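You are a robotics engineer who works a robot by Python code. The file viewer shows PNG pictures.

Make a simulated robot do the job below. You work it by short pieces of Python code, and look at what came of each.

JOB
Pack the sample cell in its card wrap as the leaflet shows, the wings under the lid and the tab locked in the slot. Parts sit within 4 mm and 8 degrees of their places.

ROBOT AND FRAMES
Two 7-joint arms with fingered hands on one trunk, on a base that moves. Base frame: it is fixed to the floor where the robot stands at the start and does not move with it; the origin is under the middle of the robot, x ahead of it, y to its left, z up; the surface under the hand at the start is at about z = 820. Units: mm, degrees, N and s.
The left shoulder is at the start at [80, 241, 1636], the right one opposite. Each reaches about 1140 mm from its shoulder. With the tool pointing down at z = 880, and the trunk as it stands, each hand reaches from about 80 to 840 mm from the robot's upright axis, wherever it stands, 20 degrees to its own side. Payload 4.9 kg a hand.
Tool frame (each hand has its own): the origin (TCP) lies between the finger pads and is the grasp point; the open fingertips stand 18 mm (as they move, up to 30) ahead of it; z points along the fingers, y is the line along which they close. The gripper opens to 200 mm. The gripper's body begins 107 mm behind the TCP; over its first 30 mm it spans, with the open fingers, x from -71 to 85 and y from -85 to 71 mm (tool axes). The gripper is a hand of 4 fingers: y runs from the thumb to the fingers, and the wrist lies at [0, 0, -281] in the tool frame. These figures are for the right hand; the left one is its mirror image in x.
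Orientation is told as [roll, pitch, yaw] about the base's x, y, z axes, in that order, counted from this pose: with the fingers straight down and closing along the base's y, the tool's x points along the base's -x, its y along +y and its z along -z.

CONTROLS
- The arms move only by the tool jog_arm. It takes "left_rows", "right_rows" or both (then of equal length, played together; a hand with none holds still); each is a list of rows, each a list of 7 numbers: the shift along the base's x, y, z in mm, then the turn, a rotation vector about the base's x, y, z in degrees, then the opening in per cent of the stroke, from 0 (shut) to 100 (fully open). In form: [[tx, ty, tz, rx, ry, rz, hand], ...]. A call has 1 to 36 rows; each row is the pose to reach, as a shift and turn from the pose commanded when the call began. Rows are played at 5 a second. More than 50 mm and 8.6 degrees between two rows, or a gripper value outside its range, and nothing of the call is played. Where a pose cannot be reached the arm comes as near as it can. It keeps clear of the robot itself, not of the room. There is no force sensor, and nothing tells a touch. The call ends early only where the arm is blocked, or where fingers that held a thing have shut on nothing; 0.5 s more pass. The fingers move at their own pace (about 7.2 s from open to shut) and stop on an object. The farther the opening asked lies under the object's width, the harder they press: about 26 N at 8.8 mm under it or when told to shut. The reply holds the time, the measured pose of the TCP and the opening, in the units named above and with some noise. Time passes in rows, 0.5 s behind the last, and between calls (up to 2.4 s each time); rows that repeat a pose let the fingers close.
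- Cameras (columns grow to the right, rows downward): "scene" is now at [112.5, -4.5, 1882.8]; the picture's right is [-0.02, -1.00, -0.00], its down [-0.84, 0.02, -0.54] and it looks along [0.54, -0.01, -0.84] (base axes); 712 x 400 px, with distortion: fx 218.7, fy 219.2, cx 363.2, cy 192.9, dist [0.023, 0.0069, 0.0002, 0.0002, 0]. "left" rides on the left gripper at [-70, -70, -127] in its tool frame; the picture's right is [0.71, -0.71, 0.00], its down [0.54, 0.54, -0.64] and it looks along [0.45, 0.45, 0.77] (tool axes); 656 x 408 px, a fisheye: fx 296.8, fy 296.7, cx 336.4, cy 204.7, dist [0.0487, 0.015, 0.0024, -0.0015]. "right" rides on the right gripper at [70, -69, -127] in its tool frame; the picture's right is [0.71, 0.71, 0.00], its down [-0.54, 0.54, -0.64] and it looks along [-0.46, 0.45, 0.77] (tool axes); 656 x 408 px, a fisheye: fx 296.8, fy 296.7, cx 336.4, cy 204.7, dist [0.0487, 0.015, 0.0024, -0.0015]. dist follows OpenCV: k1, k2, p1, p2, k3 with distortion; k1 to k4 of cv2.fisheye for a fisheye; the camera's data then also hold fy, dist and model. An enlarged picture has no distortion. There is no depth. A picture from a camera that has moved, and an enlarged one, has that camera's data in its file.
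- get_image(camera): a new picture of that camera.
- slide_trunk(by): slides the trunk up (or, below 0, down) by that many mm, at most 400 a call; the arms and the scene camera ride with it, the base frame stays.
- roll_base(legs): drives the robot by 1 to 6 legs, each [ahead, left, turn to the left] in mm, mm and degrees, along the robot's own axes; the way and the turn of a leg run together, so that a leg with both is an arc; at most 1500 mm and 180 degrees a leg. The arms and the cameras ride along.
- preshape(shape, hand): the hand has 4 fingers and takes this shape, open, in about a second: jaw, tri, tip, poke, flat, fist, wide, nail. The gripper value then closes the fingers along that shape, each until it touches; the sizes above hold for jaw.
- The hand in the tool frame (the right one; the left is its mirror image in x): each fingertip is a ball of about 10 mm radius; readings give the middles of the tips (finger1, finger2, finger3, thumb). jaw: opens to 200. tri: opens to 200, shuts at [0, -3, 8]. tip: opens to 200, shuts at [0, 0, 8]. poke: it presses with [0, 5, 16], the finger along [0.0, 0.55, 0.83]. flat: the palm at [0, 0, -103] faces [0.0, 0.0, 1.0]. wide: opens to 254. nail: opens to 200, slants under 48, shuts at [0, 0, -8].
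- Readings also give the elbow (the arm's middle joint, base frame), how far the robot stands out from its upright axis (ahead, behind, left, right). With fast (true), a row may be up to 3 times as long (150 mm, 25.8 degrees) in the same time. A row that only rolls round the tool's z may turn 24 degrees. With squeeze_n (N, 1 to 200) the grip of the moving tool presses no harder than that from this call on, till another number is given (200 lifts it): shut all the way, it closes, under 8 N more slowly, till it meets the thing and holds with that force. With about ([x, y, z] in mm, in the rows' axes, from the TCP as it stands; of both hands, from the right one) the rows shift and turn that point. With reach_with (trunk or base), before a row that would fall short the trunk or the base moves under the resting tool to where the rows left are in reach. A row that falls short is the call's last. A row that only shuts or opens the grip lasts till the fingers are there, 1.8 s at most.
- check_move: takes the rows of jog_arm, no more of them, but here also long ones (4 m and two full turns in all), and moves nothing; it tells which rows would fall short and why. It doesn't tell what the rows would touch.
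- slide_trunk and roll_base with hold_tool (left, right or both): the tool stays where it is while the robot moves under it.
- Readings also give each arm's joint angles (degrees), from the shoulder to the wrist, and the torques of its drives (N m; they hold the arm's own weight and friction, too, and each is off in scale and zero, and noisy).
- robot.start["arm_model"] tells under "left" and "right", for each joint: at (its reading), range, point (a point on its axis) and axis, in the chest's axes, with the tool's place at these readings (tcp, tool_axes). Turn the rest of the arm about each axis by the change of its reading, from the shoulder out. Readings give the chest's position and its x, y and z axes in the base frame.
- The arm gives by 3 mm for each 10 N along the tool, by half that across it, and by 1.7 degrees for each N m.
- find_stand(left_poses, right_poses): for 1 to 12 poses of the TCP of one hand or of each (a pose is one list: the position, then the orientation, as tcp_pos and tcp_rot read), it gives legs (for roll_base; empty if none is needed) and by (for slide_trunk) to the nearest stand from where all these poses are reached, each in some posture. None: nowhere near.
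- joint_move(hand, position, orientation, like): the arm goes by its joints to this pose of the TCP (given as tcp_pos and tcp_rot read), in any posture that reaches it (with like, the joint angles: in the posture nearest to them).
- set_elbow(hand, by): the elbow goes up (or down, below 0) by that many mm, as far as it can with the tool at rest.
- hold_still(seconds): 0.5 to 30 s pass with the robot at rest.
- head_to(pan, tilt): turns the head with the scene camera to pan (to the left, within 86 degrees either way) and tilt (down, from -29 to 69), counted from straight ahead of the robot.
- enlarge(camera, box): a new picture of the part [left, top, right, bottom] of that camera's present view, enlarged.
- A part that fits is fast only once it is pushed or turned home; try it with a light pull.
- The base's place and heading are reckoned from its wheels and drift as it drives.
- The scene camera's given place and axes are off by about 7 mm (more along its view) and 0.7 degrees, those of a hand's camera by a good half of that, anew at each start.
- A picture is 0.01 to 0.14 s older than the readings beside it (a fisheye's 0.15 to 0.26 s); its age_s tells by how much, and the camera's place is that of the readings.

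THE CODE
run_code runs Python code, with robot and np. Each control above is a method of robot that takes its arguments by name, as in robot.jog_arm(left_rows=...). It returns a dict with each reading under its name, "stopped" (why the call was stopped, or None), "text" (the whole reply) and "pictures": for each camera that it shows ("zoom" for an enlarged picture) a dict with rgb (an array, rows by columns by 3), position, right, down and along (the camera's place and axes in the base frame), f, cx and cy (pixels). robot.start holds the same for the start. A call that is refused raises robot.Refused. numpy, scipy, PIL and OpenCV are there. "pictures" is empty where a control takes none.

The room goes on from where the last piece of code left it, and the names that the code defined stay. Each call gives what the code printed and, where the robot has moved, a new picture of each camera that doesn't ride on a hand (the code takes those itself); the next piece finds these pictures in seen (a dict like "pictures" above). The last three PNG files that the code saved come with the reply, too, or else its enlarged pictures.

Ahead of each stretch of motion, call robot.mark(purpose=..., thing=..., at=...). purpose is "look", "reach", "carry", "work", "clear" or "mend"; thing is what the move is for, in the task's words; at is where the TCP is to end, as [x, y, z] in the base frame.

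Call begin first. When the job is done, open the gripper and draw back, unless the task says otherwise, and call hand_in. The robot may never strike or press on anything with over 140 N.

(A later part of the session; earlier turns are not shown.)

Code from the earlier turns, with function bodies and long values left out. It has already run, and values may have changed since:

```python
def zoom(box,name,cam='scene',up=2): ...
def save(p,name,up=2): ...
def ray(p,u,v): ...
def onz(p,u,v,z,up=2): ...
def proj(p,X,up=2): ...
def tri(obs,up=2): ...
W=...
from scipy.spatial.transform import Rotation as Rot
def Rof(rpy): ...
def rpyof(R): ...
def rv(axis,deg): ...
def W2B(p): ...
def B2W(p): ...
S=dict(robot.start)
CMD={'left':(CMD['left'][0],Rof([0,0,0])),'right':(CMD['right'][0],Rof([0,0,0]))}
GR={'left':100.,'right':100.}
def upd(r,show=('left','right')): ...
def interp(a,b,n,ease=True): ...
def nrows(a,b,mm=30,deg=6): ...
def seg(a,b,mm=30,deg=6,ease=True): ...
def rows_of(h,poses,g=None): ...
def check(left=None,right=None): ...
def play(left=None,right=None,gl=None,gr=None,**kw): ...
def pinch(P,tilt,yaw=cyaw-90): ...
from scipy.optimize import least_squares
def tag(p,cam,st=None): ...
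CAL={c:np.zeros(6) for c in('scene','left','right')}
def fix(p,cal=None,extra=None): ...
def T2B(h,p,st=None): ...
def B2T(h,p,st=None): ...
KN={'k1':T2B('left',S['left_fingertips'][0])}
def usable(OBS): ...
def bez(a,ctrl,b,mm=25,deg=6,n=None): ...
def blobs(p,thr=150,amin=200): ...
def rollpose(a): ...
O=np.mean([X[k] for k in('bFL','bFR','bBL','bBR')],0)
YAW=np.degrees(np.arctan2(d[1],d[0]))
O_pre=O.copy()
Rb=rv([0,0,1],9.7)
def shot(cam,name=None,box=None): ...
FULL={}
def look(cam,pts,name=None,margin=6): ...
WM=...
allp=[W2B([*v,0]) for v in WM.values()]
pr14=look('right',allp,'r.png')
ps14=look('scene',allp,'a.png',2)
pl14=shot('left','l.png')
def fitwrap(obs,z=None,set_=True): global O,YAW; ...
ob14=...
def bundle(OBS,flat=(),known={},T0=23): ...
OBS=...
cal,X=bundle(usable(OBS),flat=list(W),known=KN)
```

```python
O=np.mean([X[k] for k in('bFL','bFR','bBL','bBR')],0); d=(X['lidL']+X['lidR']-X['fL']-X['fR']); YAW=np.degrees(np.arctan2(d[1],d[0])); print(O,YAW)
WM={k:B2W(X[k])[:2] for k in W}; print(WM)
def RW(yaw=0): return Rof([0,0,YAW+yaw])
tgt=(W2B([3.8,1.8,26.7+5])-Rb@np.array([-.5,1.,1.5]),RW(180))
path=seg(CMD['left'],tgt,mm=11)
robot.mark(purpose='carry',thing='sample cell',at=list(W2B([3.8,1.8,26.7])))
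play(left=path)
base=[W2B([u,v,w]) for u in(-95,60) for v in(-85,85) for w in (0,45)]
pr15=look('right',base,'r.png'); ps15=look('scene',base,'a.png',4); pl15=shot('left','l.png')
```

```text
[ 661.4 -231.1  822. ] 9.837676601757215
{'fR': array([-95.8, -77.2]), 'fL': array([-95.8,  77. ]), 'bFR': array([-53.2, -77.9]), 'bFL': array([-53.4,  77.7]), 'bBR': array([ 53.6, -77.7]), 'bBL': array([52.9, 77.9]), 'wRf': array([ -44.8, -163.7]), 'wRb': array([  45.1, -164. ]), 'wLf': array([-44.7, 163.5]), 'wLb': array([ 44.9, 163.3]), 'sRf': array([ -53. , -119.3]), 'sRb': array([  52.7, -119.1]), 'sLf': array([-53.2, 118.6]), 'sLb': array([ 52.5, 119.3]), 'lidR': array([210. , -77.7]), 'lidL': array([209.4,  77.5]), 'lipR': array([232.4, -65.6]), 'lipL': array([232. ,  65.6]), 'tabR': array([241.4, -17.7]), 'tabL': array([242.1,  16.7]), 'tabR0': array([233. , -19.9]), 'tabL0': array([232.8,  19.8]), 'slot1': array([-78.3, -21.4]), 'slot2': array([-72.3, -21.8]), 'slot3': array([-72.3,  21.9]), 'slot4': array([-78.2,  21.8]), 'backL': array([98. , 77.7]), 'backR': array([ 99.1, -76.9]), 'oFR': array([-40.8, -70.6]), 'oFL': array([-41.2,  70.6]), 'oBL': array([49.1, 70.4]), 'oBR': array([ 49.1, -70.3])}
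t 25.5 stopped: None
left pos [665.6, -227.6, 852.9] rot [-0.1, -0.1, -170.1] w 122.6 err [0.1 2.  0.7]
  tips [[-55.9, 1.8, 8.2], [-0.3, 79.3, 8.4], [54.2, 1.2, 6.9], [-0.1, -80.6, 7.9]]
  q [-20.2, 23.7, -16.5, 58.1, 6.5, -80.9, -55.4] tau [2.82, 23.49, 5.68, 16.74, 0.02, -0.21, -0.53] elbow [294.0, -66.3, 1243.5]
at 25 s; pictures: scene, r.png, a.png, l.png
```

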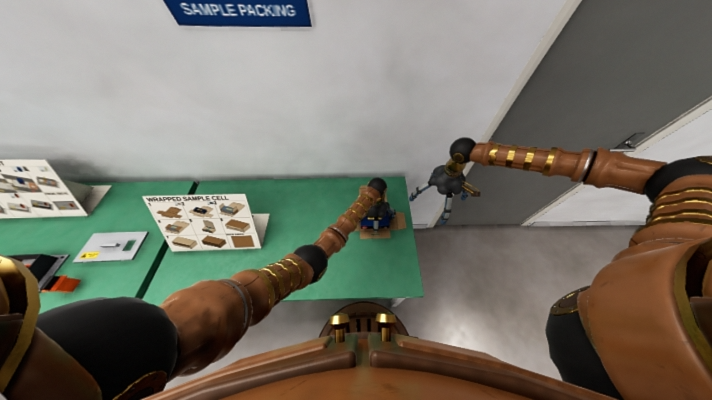

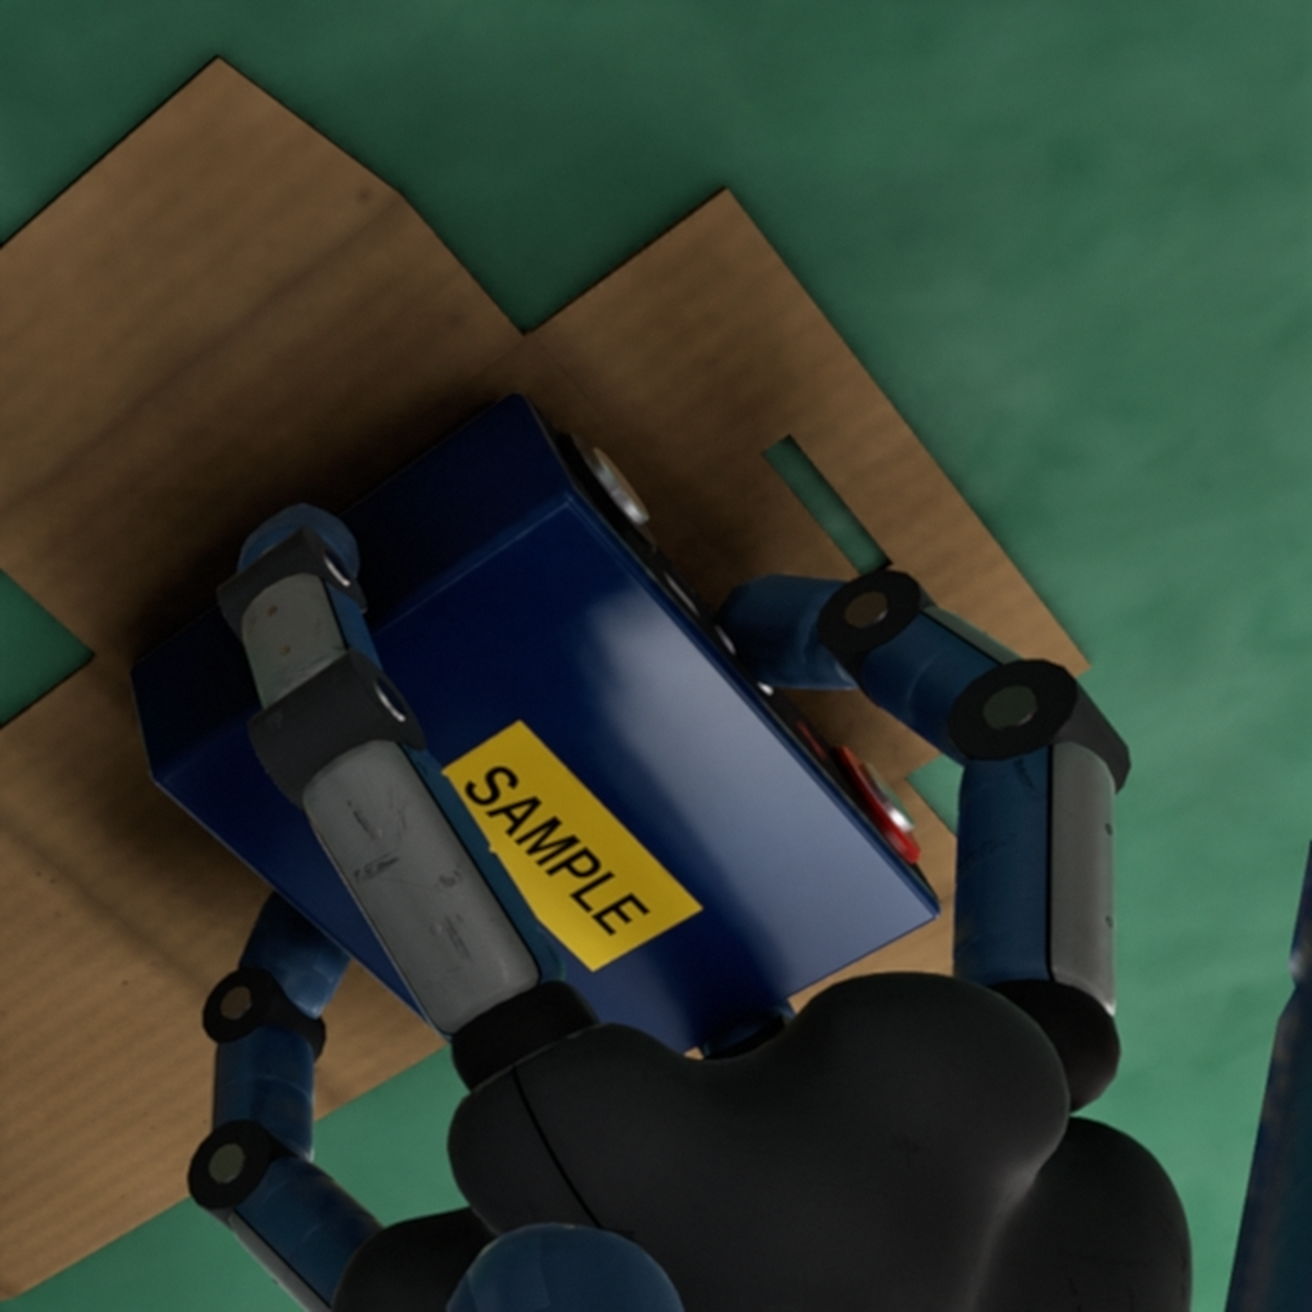

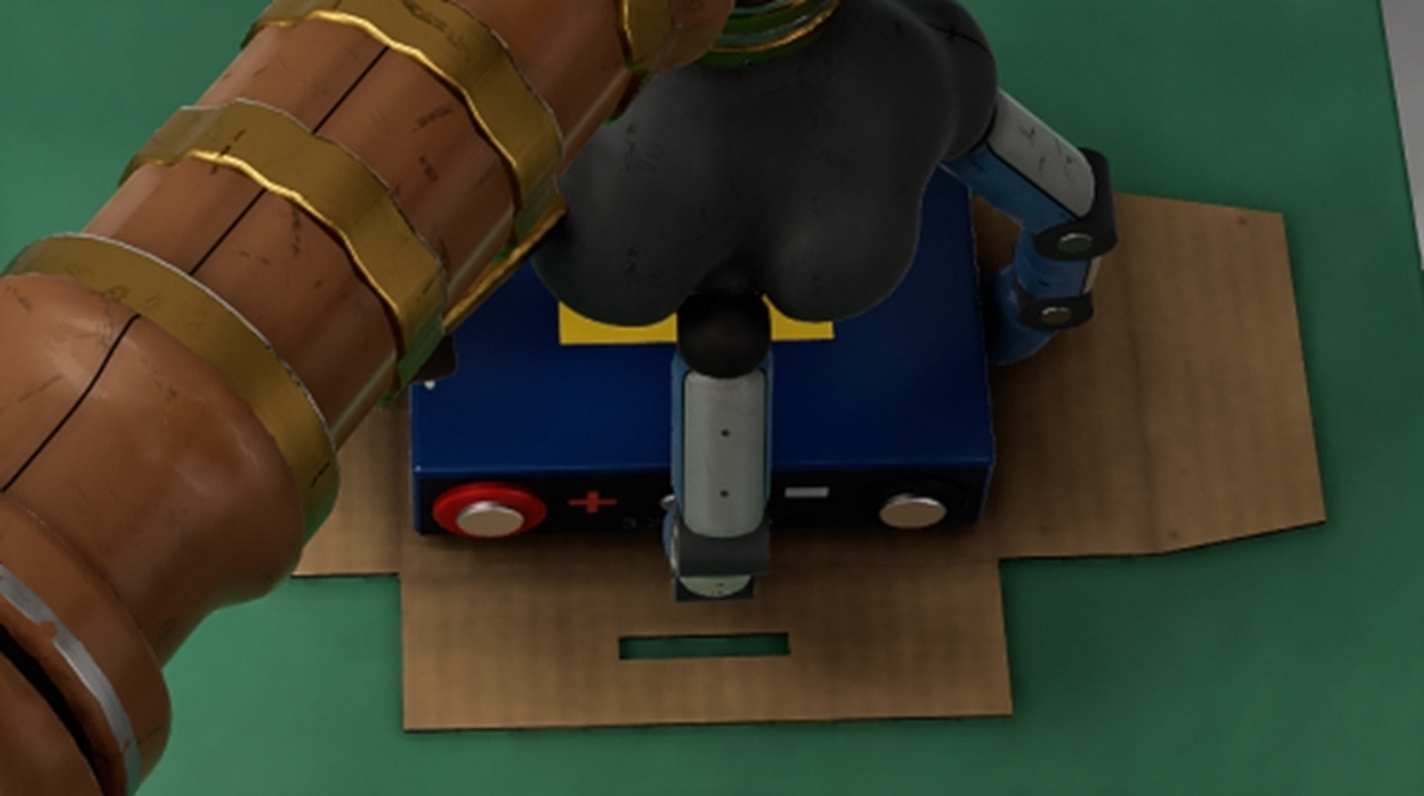

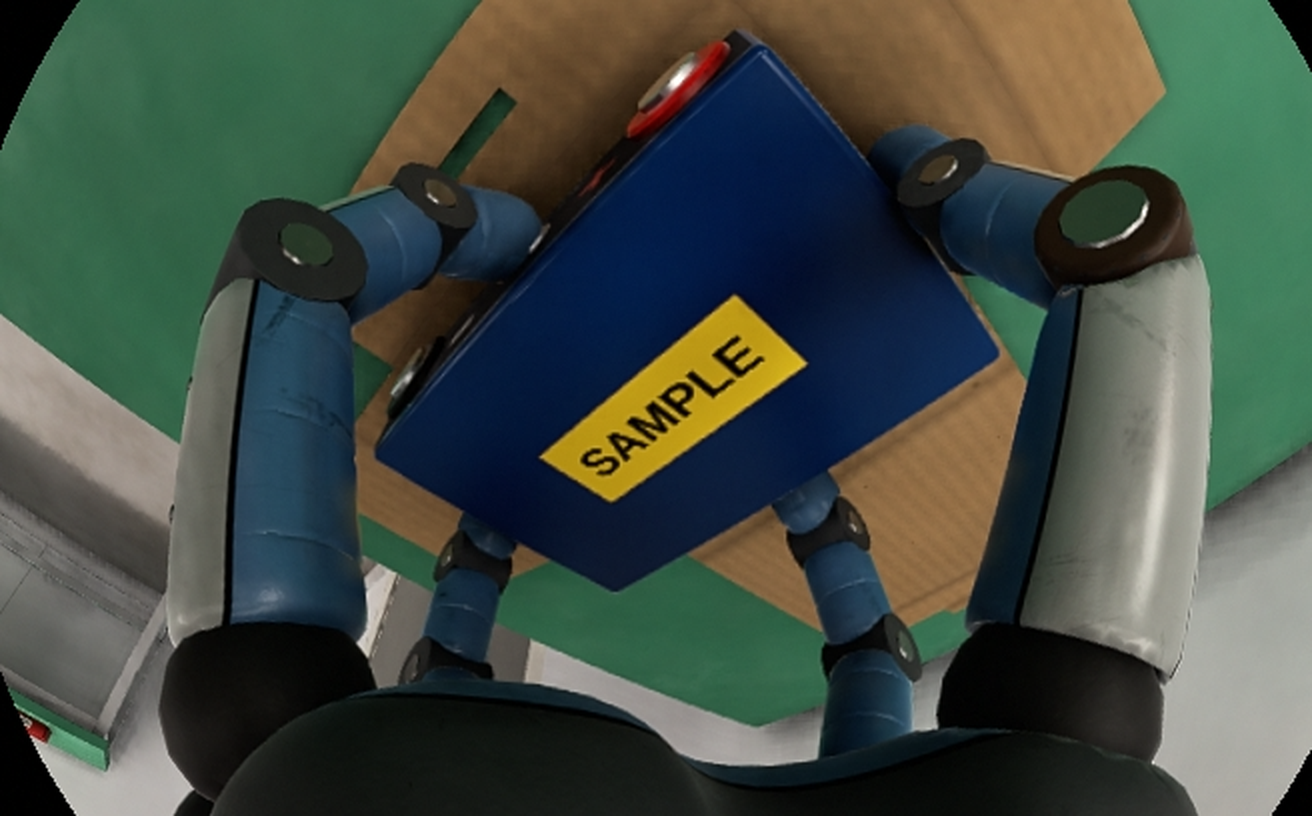

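```python
def local(p,refs):
    # small extra correction so that known points fall on their pixels
    P=np.array([r[0] for r in refs]); U=np.array([r[1] for r in refs],float)
    def res(x): return np.r_[(proj(fix(p,extra=x),P)-U).ravel()/1.5,x/np.array([1,1,1,.15,.15,.15])]
    s=least_squares(res,np.zeros(6)); return fix(p,extra=s.x)
def wp(k): return W2B([*WM[k],0])
qr=local(pr15,[(wp('wRf'),(218,56)),(wp('bFR'),(524,335)),(wp('fR'),(726,187)),(wp('bBR'),(95,655)),(wp('fL'),(1091,666)),(wp('bFL'),(904,777))])
qs=local(ps15,[(wp('fL'),(404,731)),(wp('fR'),(1012,714)),(wp('bFR'),(999,558)),(wp('bFL'),(400,573)),(wp('wRf'),(1325,520)),(wp('wRb'),(1282,213))])
for a_,b_ in (((521,720),(833,337)),((703,909),(559,345)),((566,492),(994,461)),((941,914),(413,471)),((519,392),(979,524))):
    Xx,e=tri([(qr,*a_),(qs,*b_)]); print(B2W(Xx),e)
print(B2W(onz(qr,130,668,O[2]+4.5)),B2W(onz(qr,151,781,O[2]+43)))
print(B2W(S['left_tcp_pos']))
```

```text
[-10.9 -34.9  44.5] [0.4, 0.4]
[-10.7  35.3  44. ] [0.0, 0.0]
[-45.2 -73.1  43.1] [0.2, 0.2]
[-44.6  73.1  43.2] [0.4, 0.4]
[-46.5 -72.6   7.1] [0.2, 0.2]
[ 48.7 -72.7   4.5] [ 49.6 -73.3  43. ]
[ 4.7  2.7 30.9]
at 25 s; pictures: none, as the robot has not moved
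```

```python
Ru=lambda: rv([0,0,1],YAW)
tgt=(CMD['left'][0]+Ru()@np.array([0.8,-0.2,-6.5]),CMD['left'][1])
play(left=interp(CMD['left'],tgt,3))
pr16=look('right',base,'r.png')
```

```text
t 26.4 stopped: None
left pos [665.6, -227.6, 848.4] rot [0.0, 0.1, -170.0] w 122.6 err [-0.7  2.   2.7]
  tips [[-55.9, 1.8, 8.2], [-0.3, 79.3, 8.4], [54.2, 1.2, 6.9], [-0.1, -80.6, 7.9]]
  q [-20.3, 24.1, -16.5, 56.8, 6.6, -79.7, -55.5] tau [2.42, 21.36, 4.9, 13.52, 0.32, 0.26, -0.64] elbow [295.7, -67.8, 1246.2]
at 26 s; pictures: scene, r.png
```

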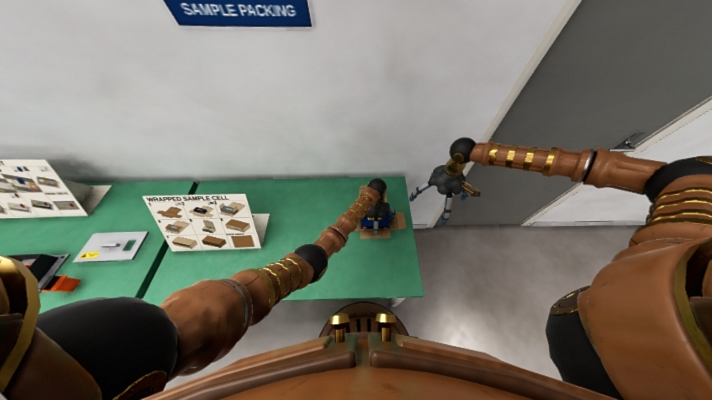

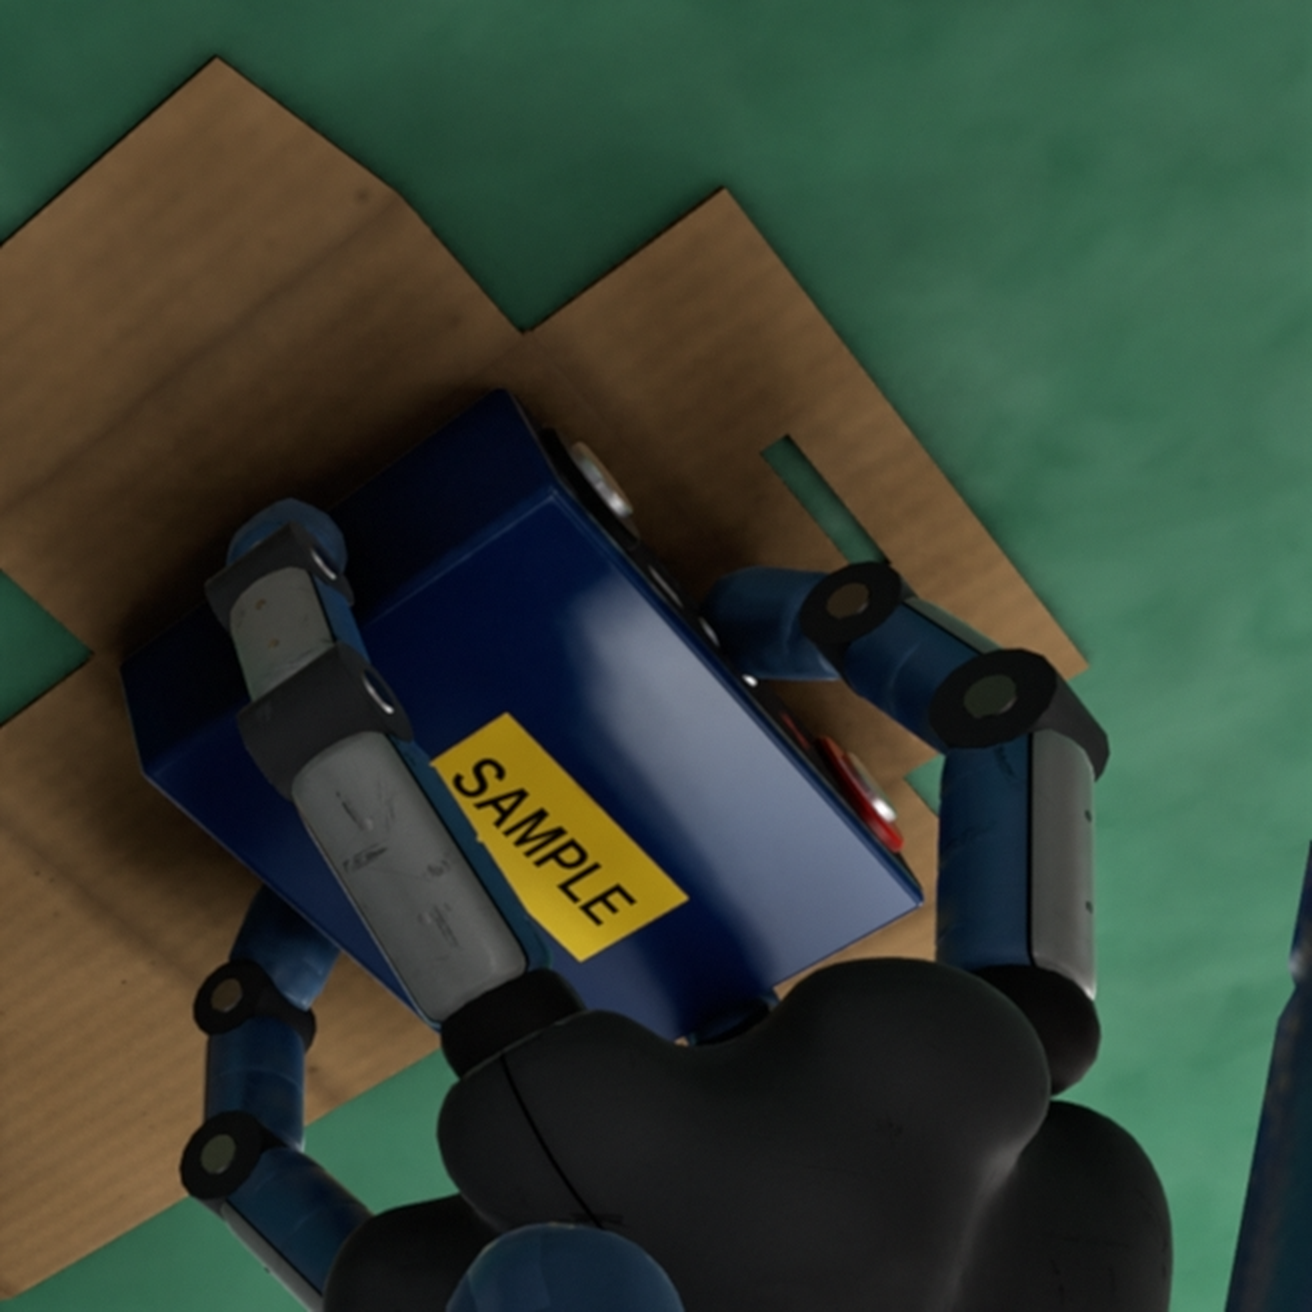

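```python
robot.mark(purpose='clear',thing='sample cell',at=list(W2B([0,170,100])))
play(left=[CMD['left']]*2,gl=[84,84])
print(S['left_fingertips'])
if min(abs(S['left_fingertips'][1][1]),abs(S['left_fingertips'][3][1]))>86:
    tgt=(W2B([0,170,100]),RW(180))
    path=bez(CMD['left'],[CMD['left'][0]+[0,0,85],CMD['left'][0]+[0,0,100]],tgt,mm=22)
    play(left=path)
pr17=look('right',base,'r.png'); ps17=look('scene',allp,'a.png',2)
```

```text
t 28.2 stopped: None
left pos [665.5, -227.5, 847.1] rot [-0.1, -0.1, -170.1] w 169.5 err [-0.8  2.1  1.4]
  tips [[-93.4, -0.7, 7.8], [-0.5, 95.0, 7.9], [93.4, -0.2, 8.1], [0.3, -93.7, 7.7]]
  q [-20.4, 24.3, -16.5, 56.2, 6.7, -79.5, -55.5] tau [2.71, 18.38, 4.96, 12.58, 0.19, -0.05, -0.53] elbow [297.8, -65.9, 1243.0]
[[-93.4, -0.7, 7.8], [-0.5, 95.0, 7.9], [93.4, -0.2, 8.1], [0.3, -93.7, 7.7]]
t 30.8 stopped: None
left pos [631.0, -61.0, 924.4] rot [0.0, -0.1, -170.1] w 169.2 err [-1.4  2.6  2.4]
  tips [[-94.6, 0.0, 7.8], [-0.5, 95.0, 7.9], [93.4, -0.2, 8.1], [0.3, -93.7, 7.7]]
  q [-4.5, 12.1, -12.4, 83.8, 2.6, -95.4, -72.9] tau [1.78, 14.32, 3.52, 12.68, -0.01, -0.2, -0.5] elbow [217.5, -9.5, 1209.6]
at 31 s; pictures: scene, r.png, a.png
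```

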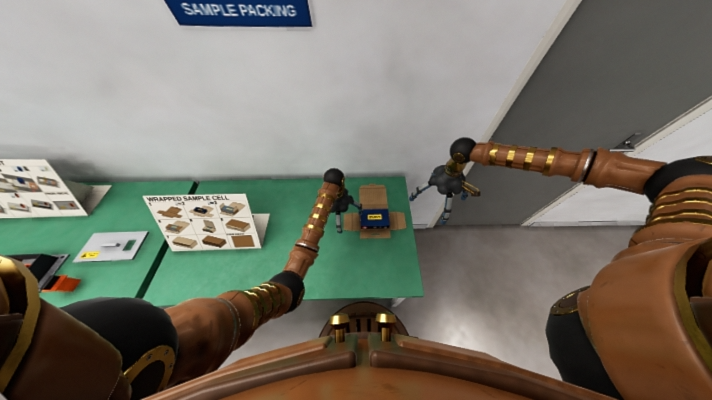

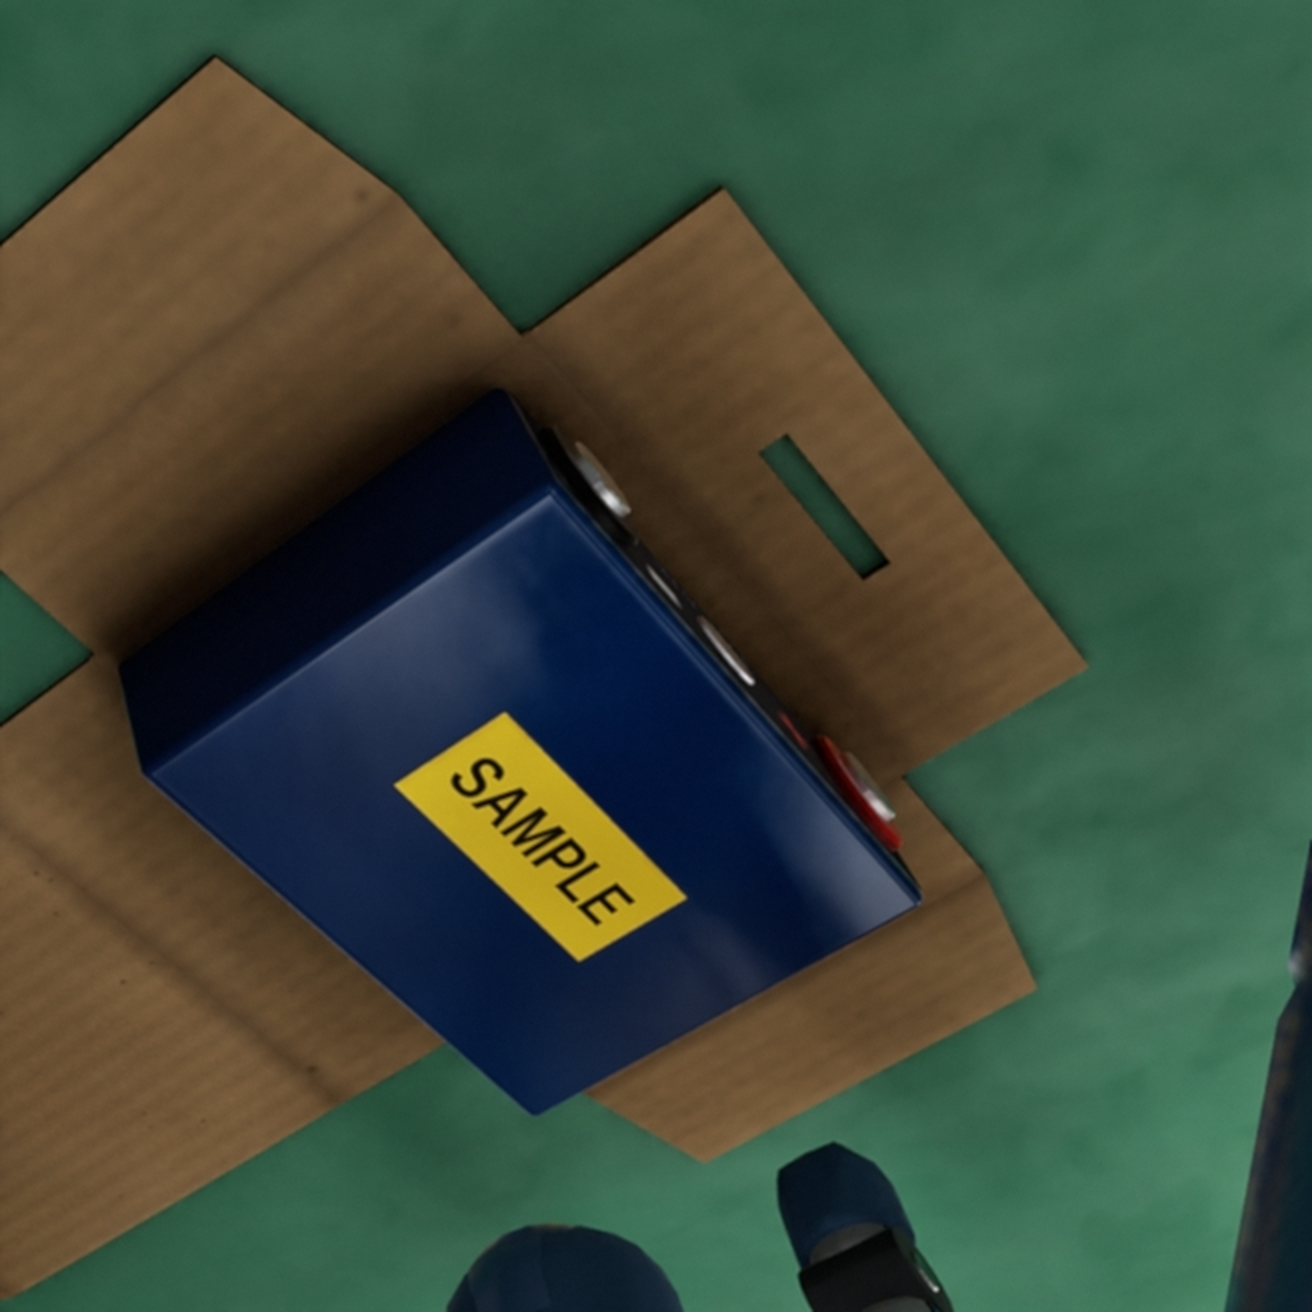

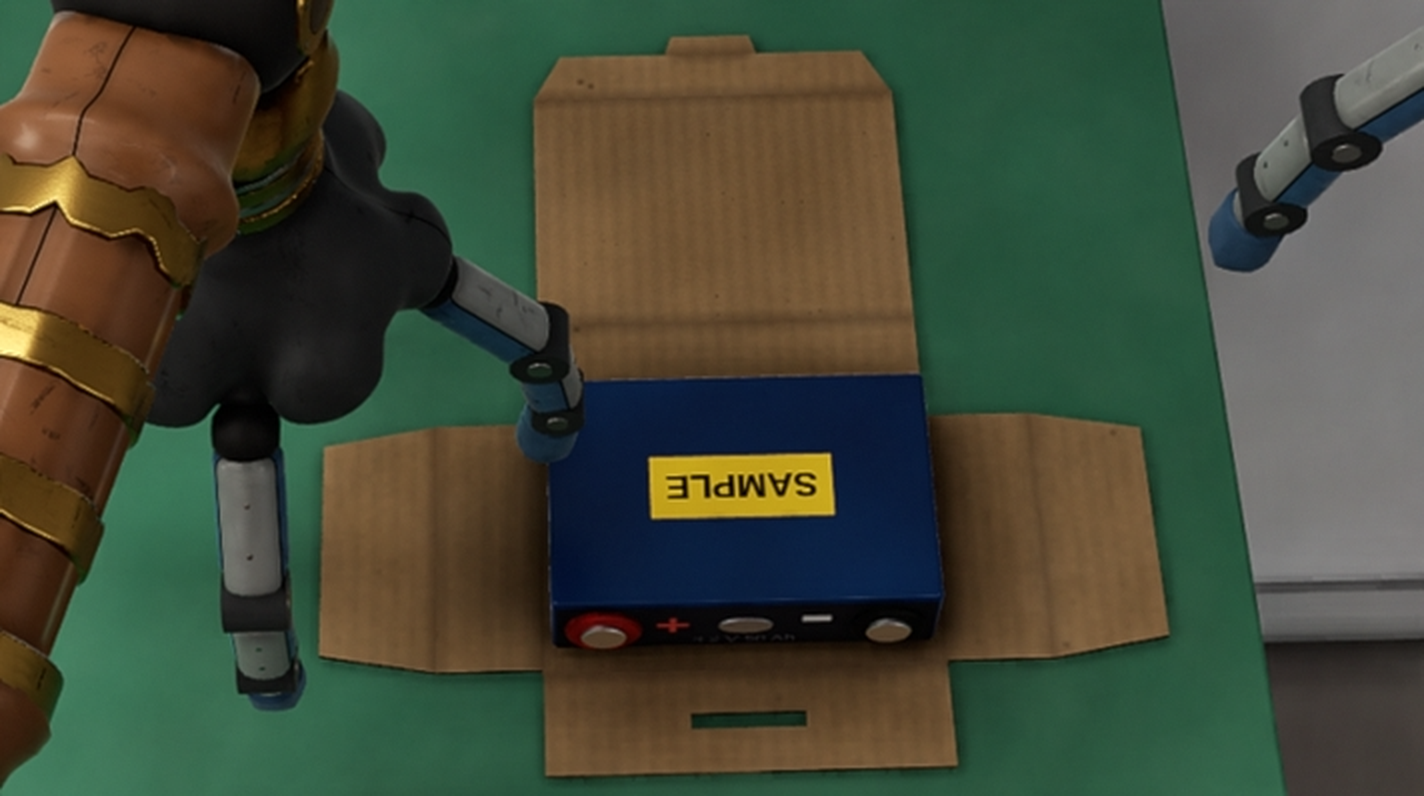

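```python
qr=local(pr17,[(wp('wRf'),(215,55)),(wp('bFR'),(522,334)),(wp('fR'),(723,186)),(wp('bBR'),(93,654)),(wp('fL'),(1088,665)),(wp('bFL'),(901,777)),(wp('wLf'),(1036,991)),(wp('wLb'),(703,1163))])
qs=local(ps17,[(wp('fL'),(546,776)),(wp('fR'),(957,765)),(wp('bFR'),(948,660)),(wp('bFL'),(543,670)),(wp('wRf'),(1168,635)),(wp('wRb'),(1140,427)),(wp('wLf'),(319,656)),(wp('wLb'),(324,447))])
for a_,b_ in (((506,712),(835,514)),((688,898),(650,519)),((579,963),(649,457)),((393,785),(832,452))):
    Xx,e=tri([(qr,*a_),(qs,*b_)]); print(B2W(Xx),e)
CMD['left']=(CMD['left'][0]+[-1,2.2,1.8],CMD['left'][1])
robot.mark(purpose='reach',thing='wings',at=list(W2B([0,175,10])))
r=robot.preshape(shape='poke',hand='left'); upd(r,['left']); GR['left']=100
r=robot.preshape(shape='poke',hand='right'); upd(r,['right']); GR['right']=100
def handpts(h,rad=70,zs=(-130,25)): return [T2B(h,[x,y,z]) for x in(-rad,rad) for y in(-rad,rad) for z in zs]
a1=look('scene',handpts('left'),'a.png',2); a2=look('right',handpts('left'),'r.png'); a3=shot('left','l.png')
```

```text
[ -9.6 -34.7  40. ] [0.0, 0.0]
[-9.4 35.6 39.3] [0.1, 0.1]
[16.6 35.  40. ] [0.2, 0.2]
[ 16.6 -35.4  40.5] [0.0, 0.0]
t 32.4 stopped: None
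left pos [631.3, -61.3, 924.8] rot [-0.1, -0.1, -170.1] w 0.4 err [-0.1  0.1  1. ]
  tips [[-32.6, -0.2, -38.2], [-0.3, 33.9, -34.2], [30.8, 0.1, -35.1], [0.7, 2.9, 6.1]]
  q [-4.5, 12.2, -12.4, 83.8, 2.6, -95.5, -72.8] tau [3.13, 14.29, 4.41, 12.43, 0.29, 0.02, -0.57] elbow [219.2, -9.5, 1207.8]
t 34.0 stopped: None
right pos [684.7, -488.1, 1086.6] rot [0.0, 0.1, 9.7] w 0.0 err [-0.1  0.4  1.2]
  tips [[31.7, -0.5, -34.5], [0.5, 33.1, -35.3], [-32.0, 0.3, -35.2], [0.6, 1.4, 5.9]]
  q [60.6, 79.3, -116.7, 106.6, 70.8, -68.2, -37.7] tau [0.86, 23.25, 12.16, 0.72, 0.17, 0.17, 0.15] elbow [467.8, -802.7, 1533.9]
at 34 s; pictures: scene, a.png, r.png, l.png
```

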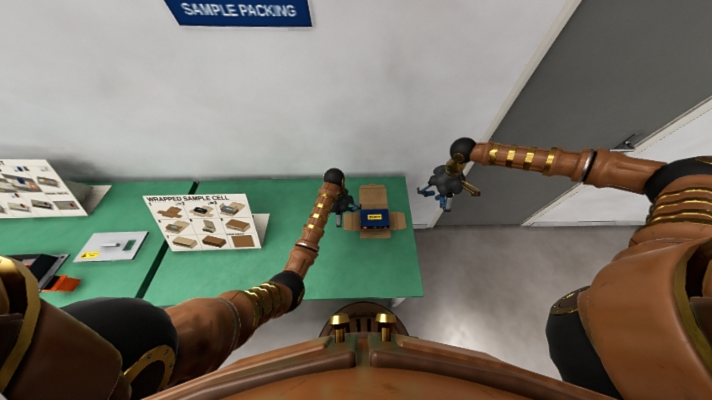

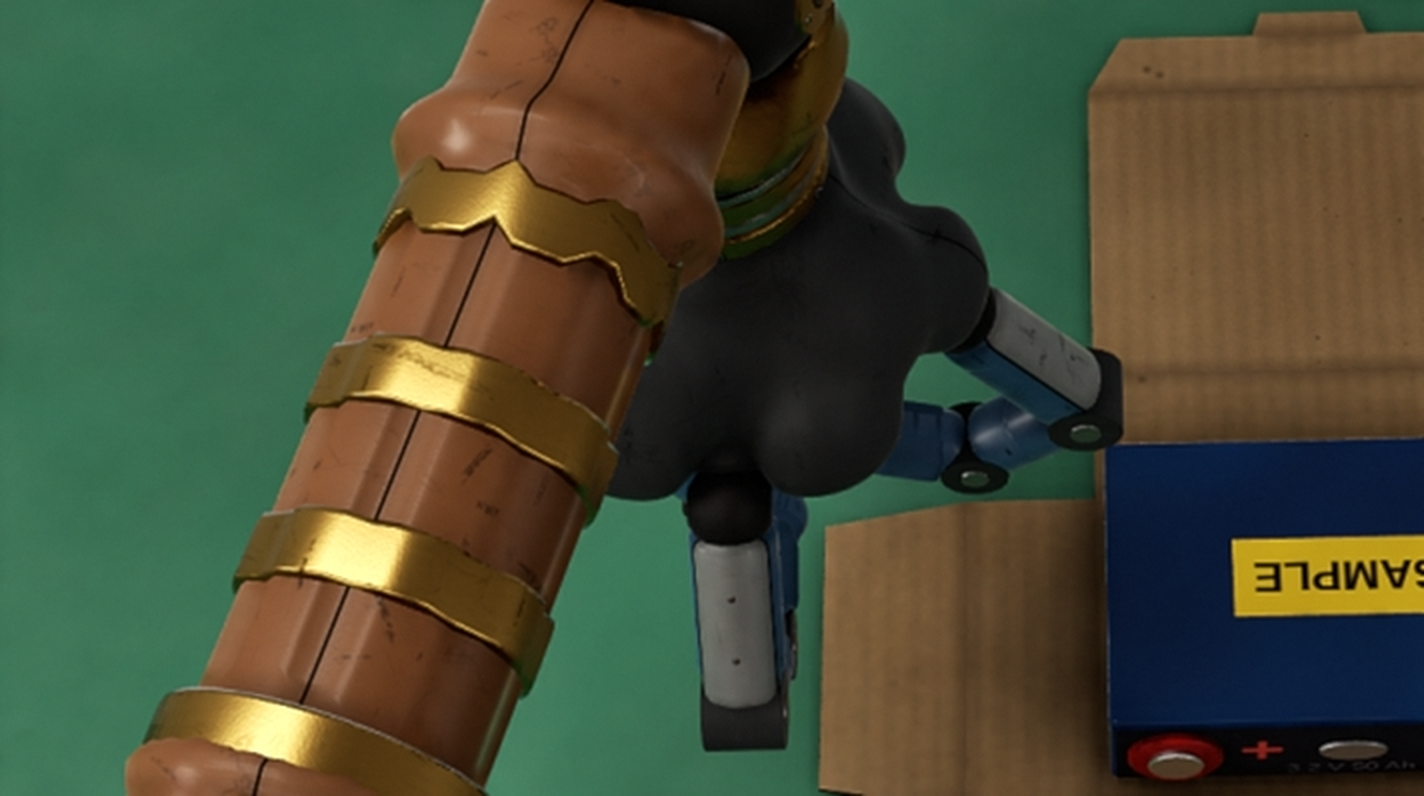

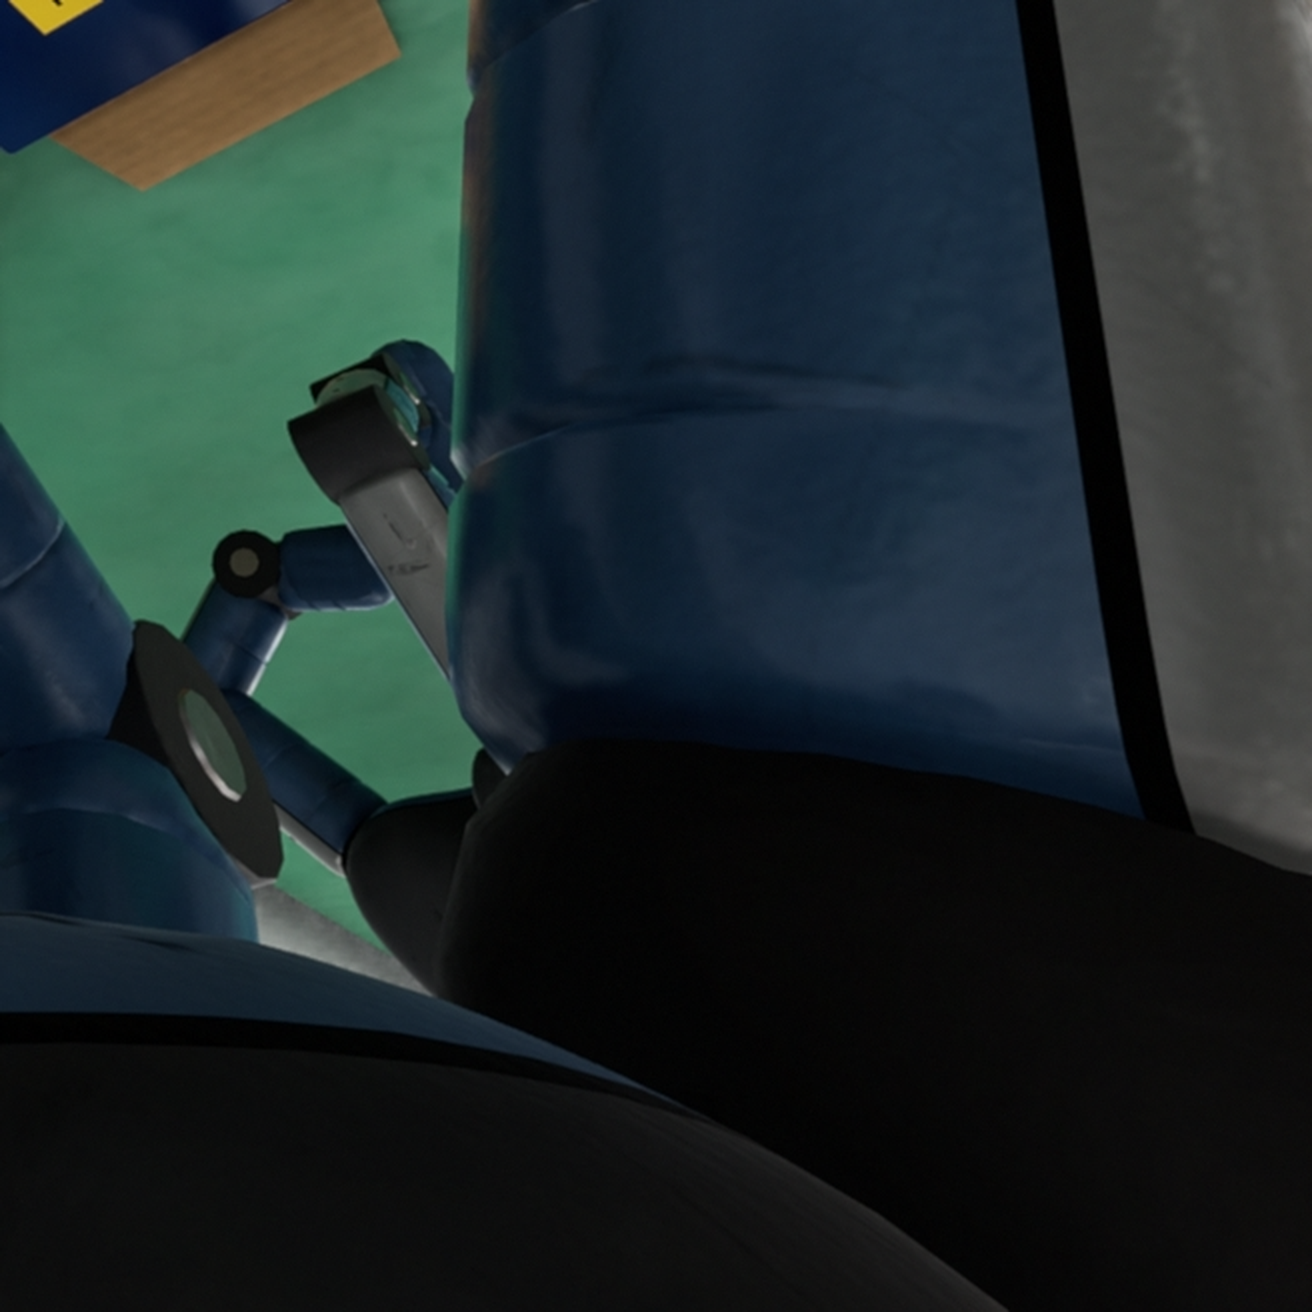

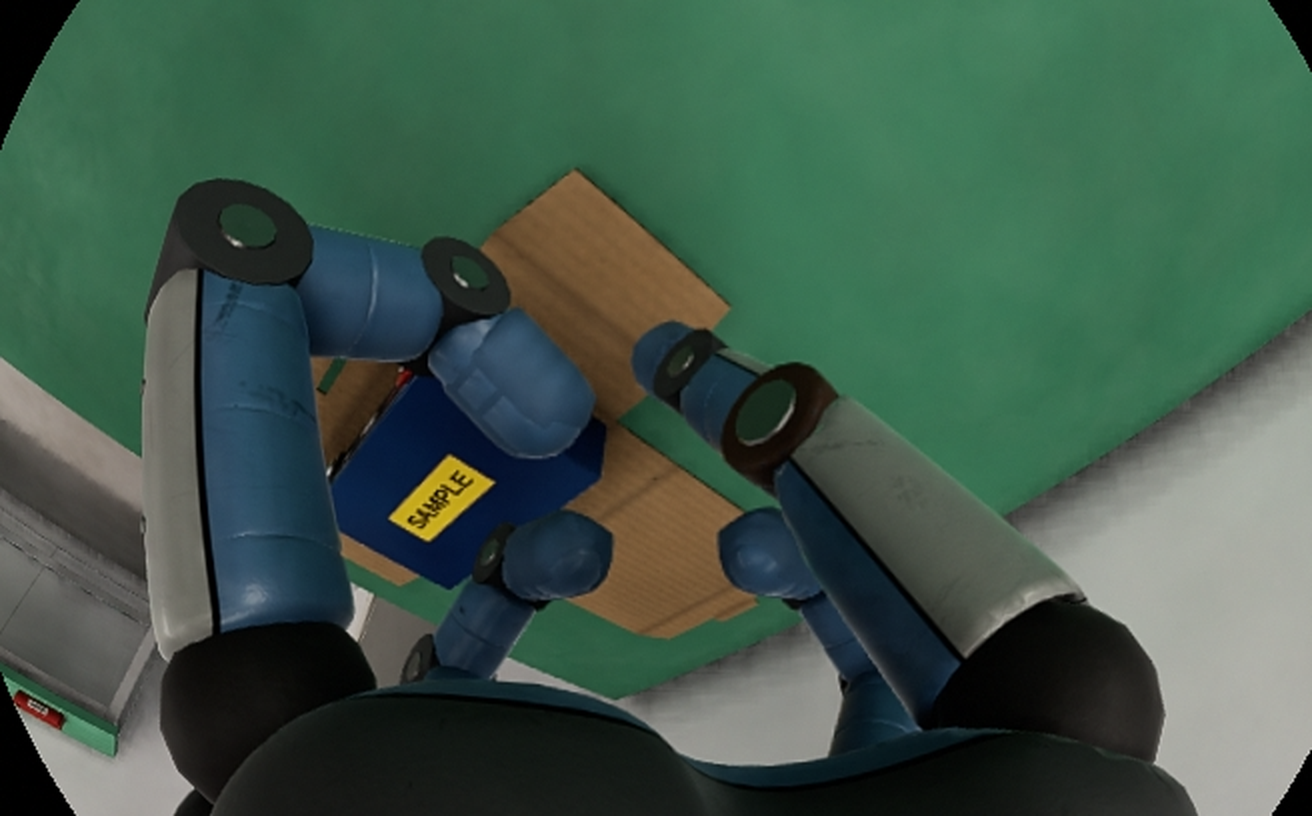

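```python
b1=shot('left','a.png',[200,110,310,240]); b2=shot('left','b.png',[225,235,320,320]); b3=shot('left','c.png',[300,145,400,230])
```

```text
at 34 s; pictures: a.png, b.png, c.png
```

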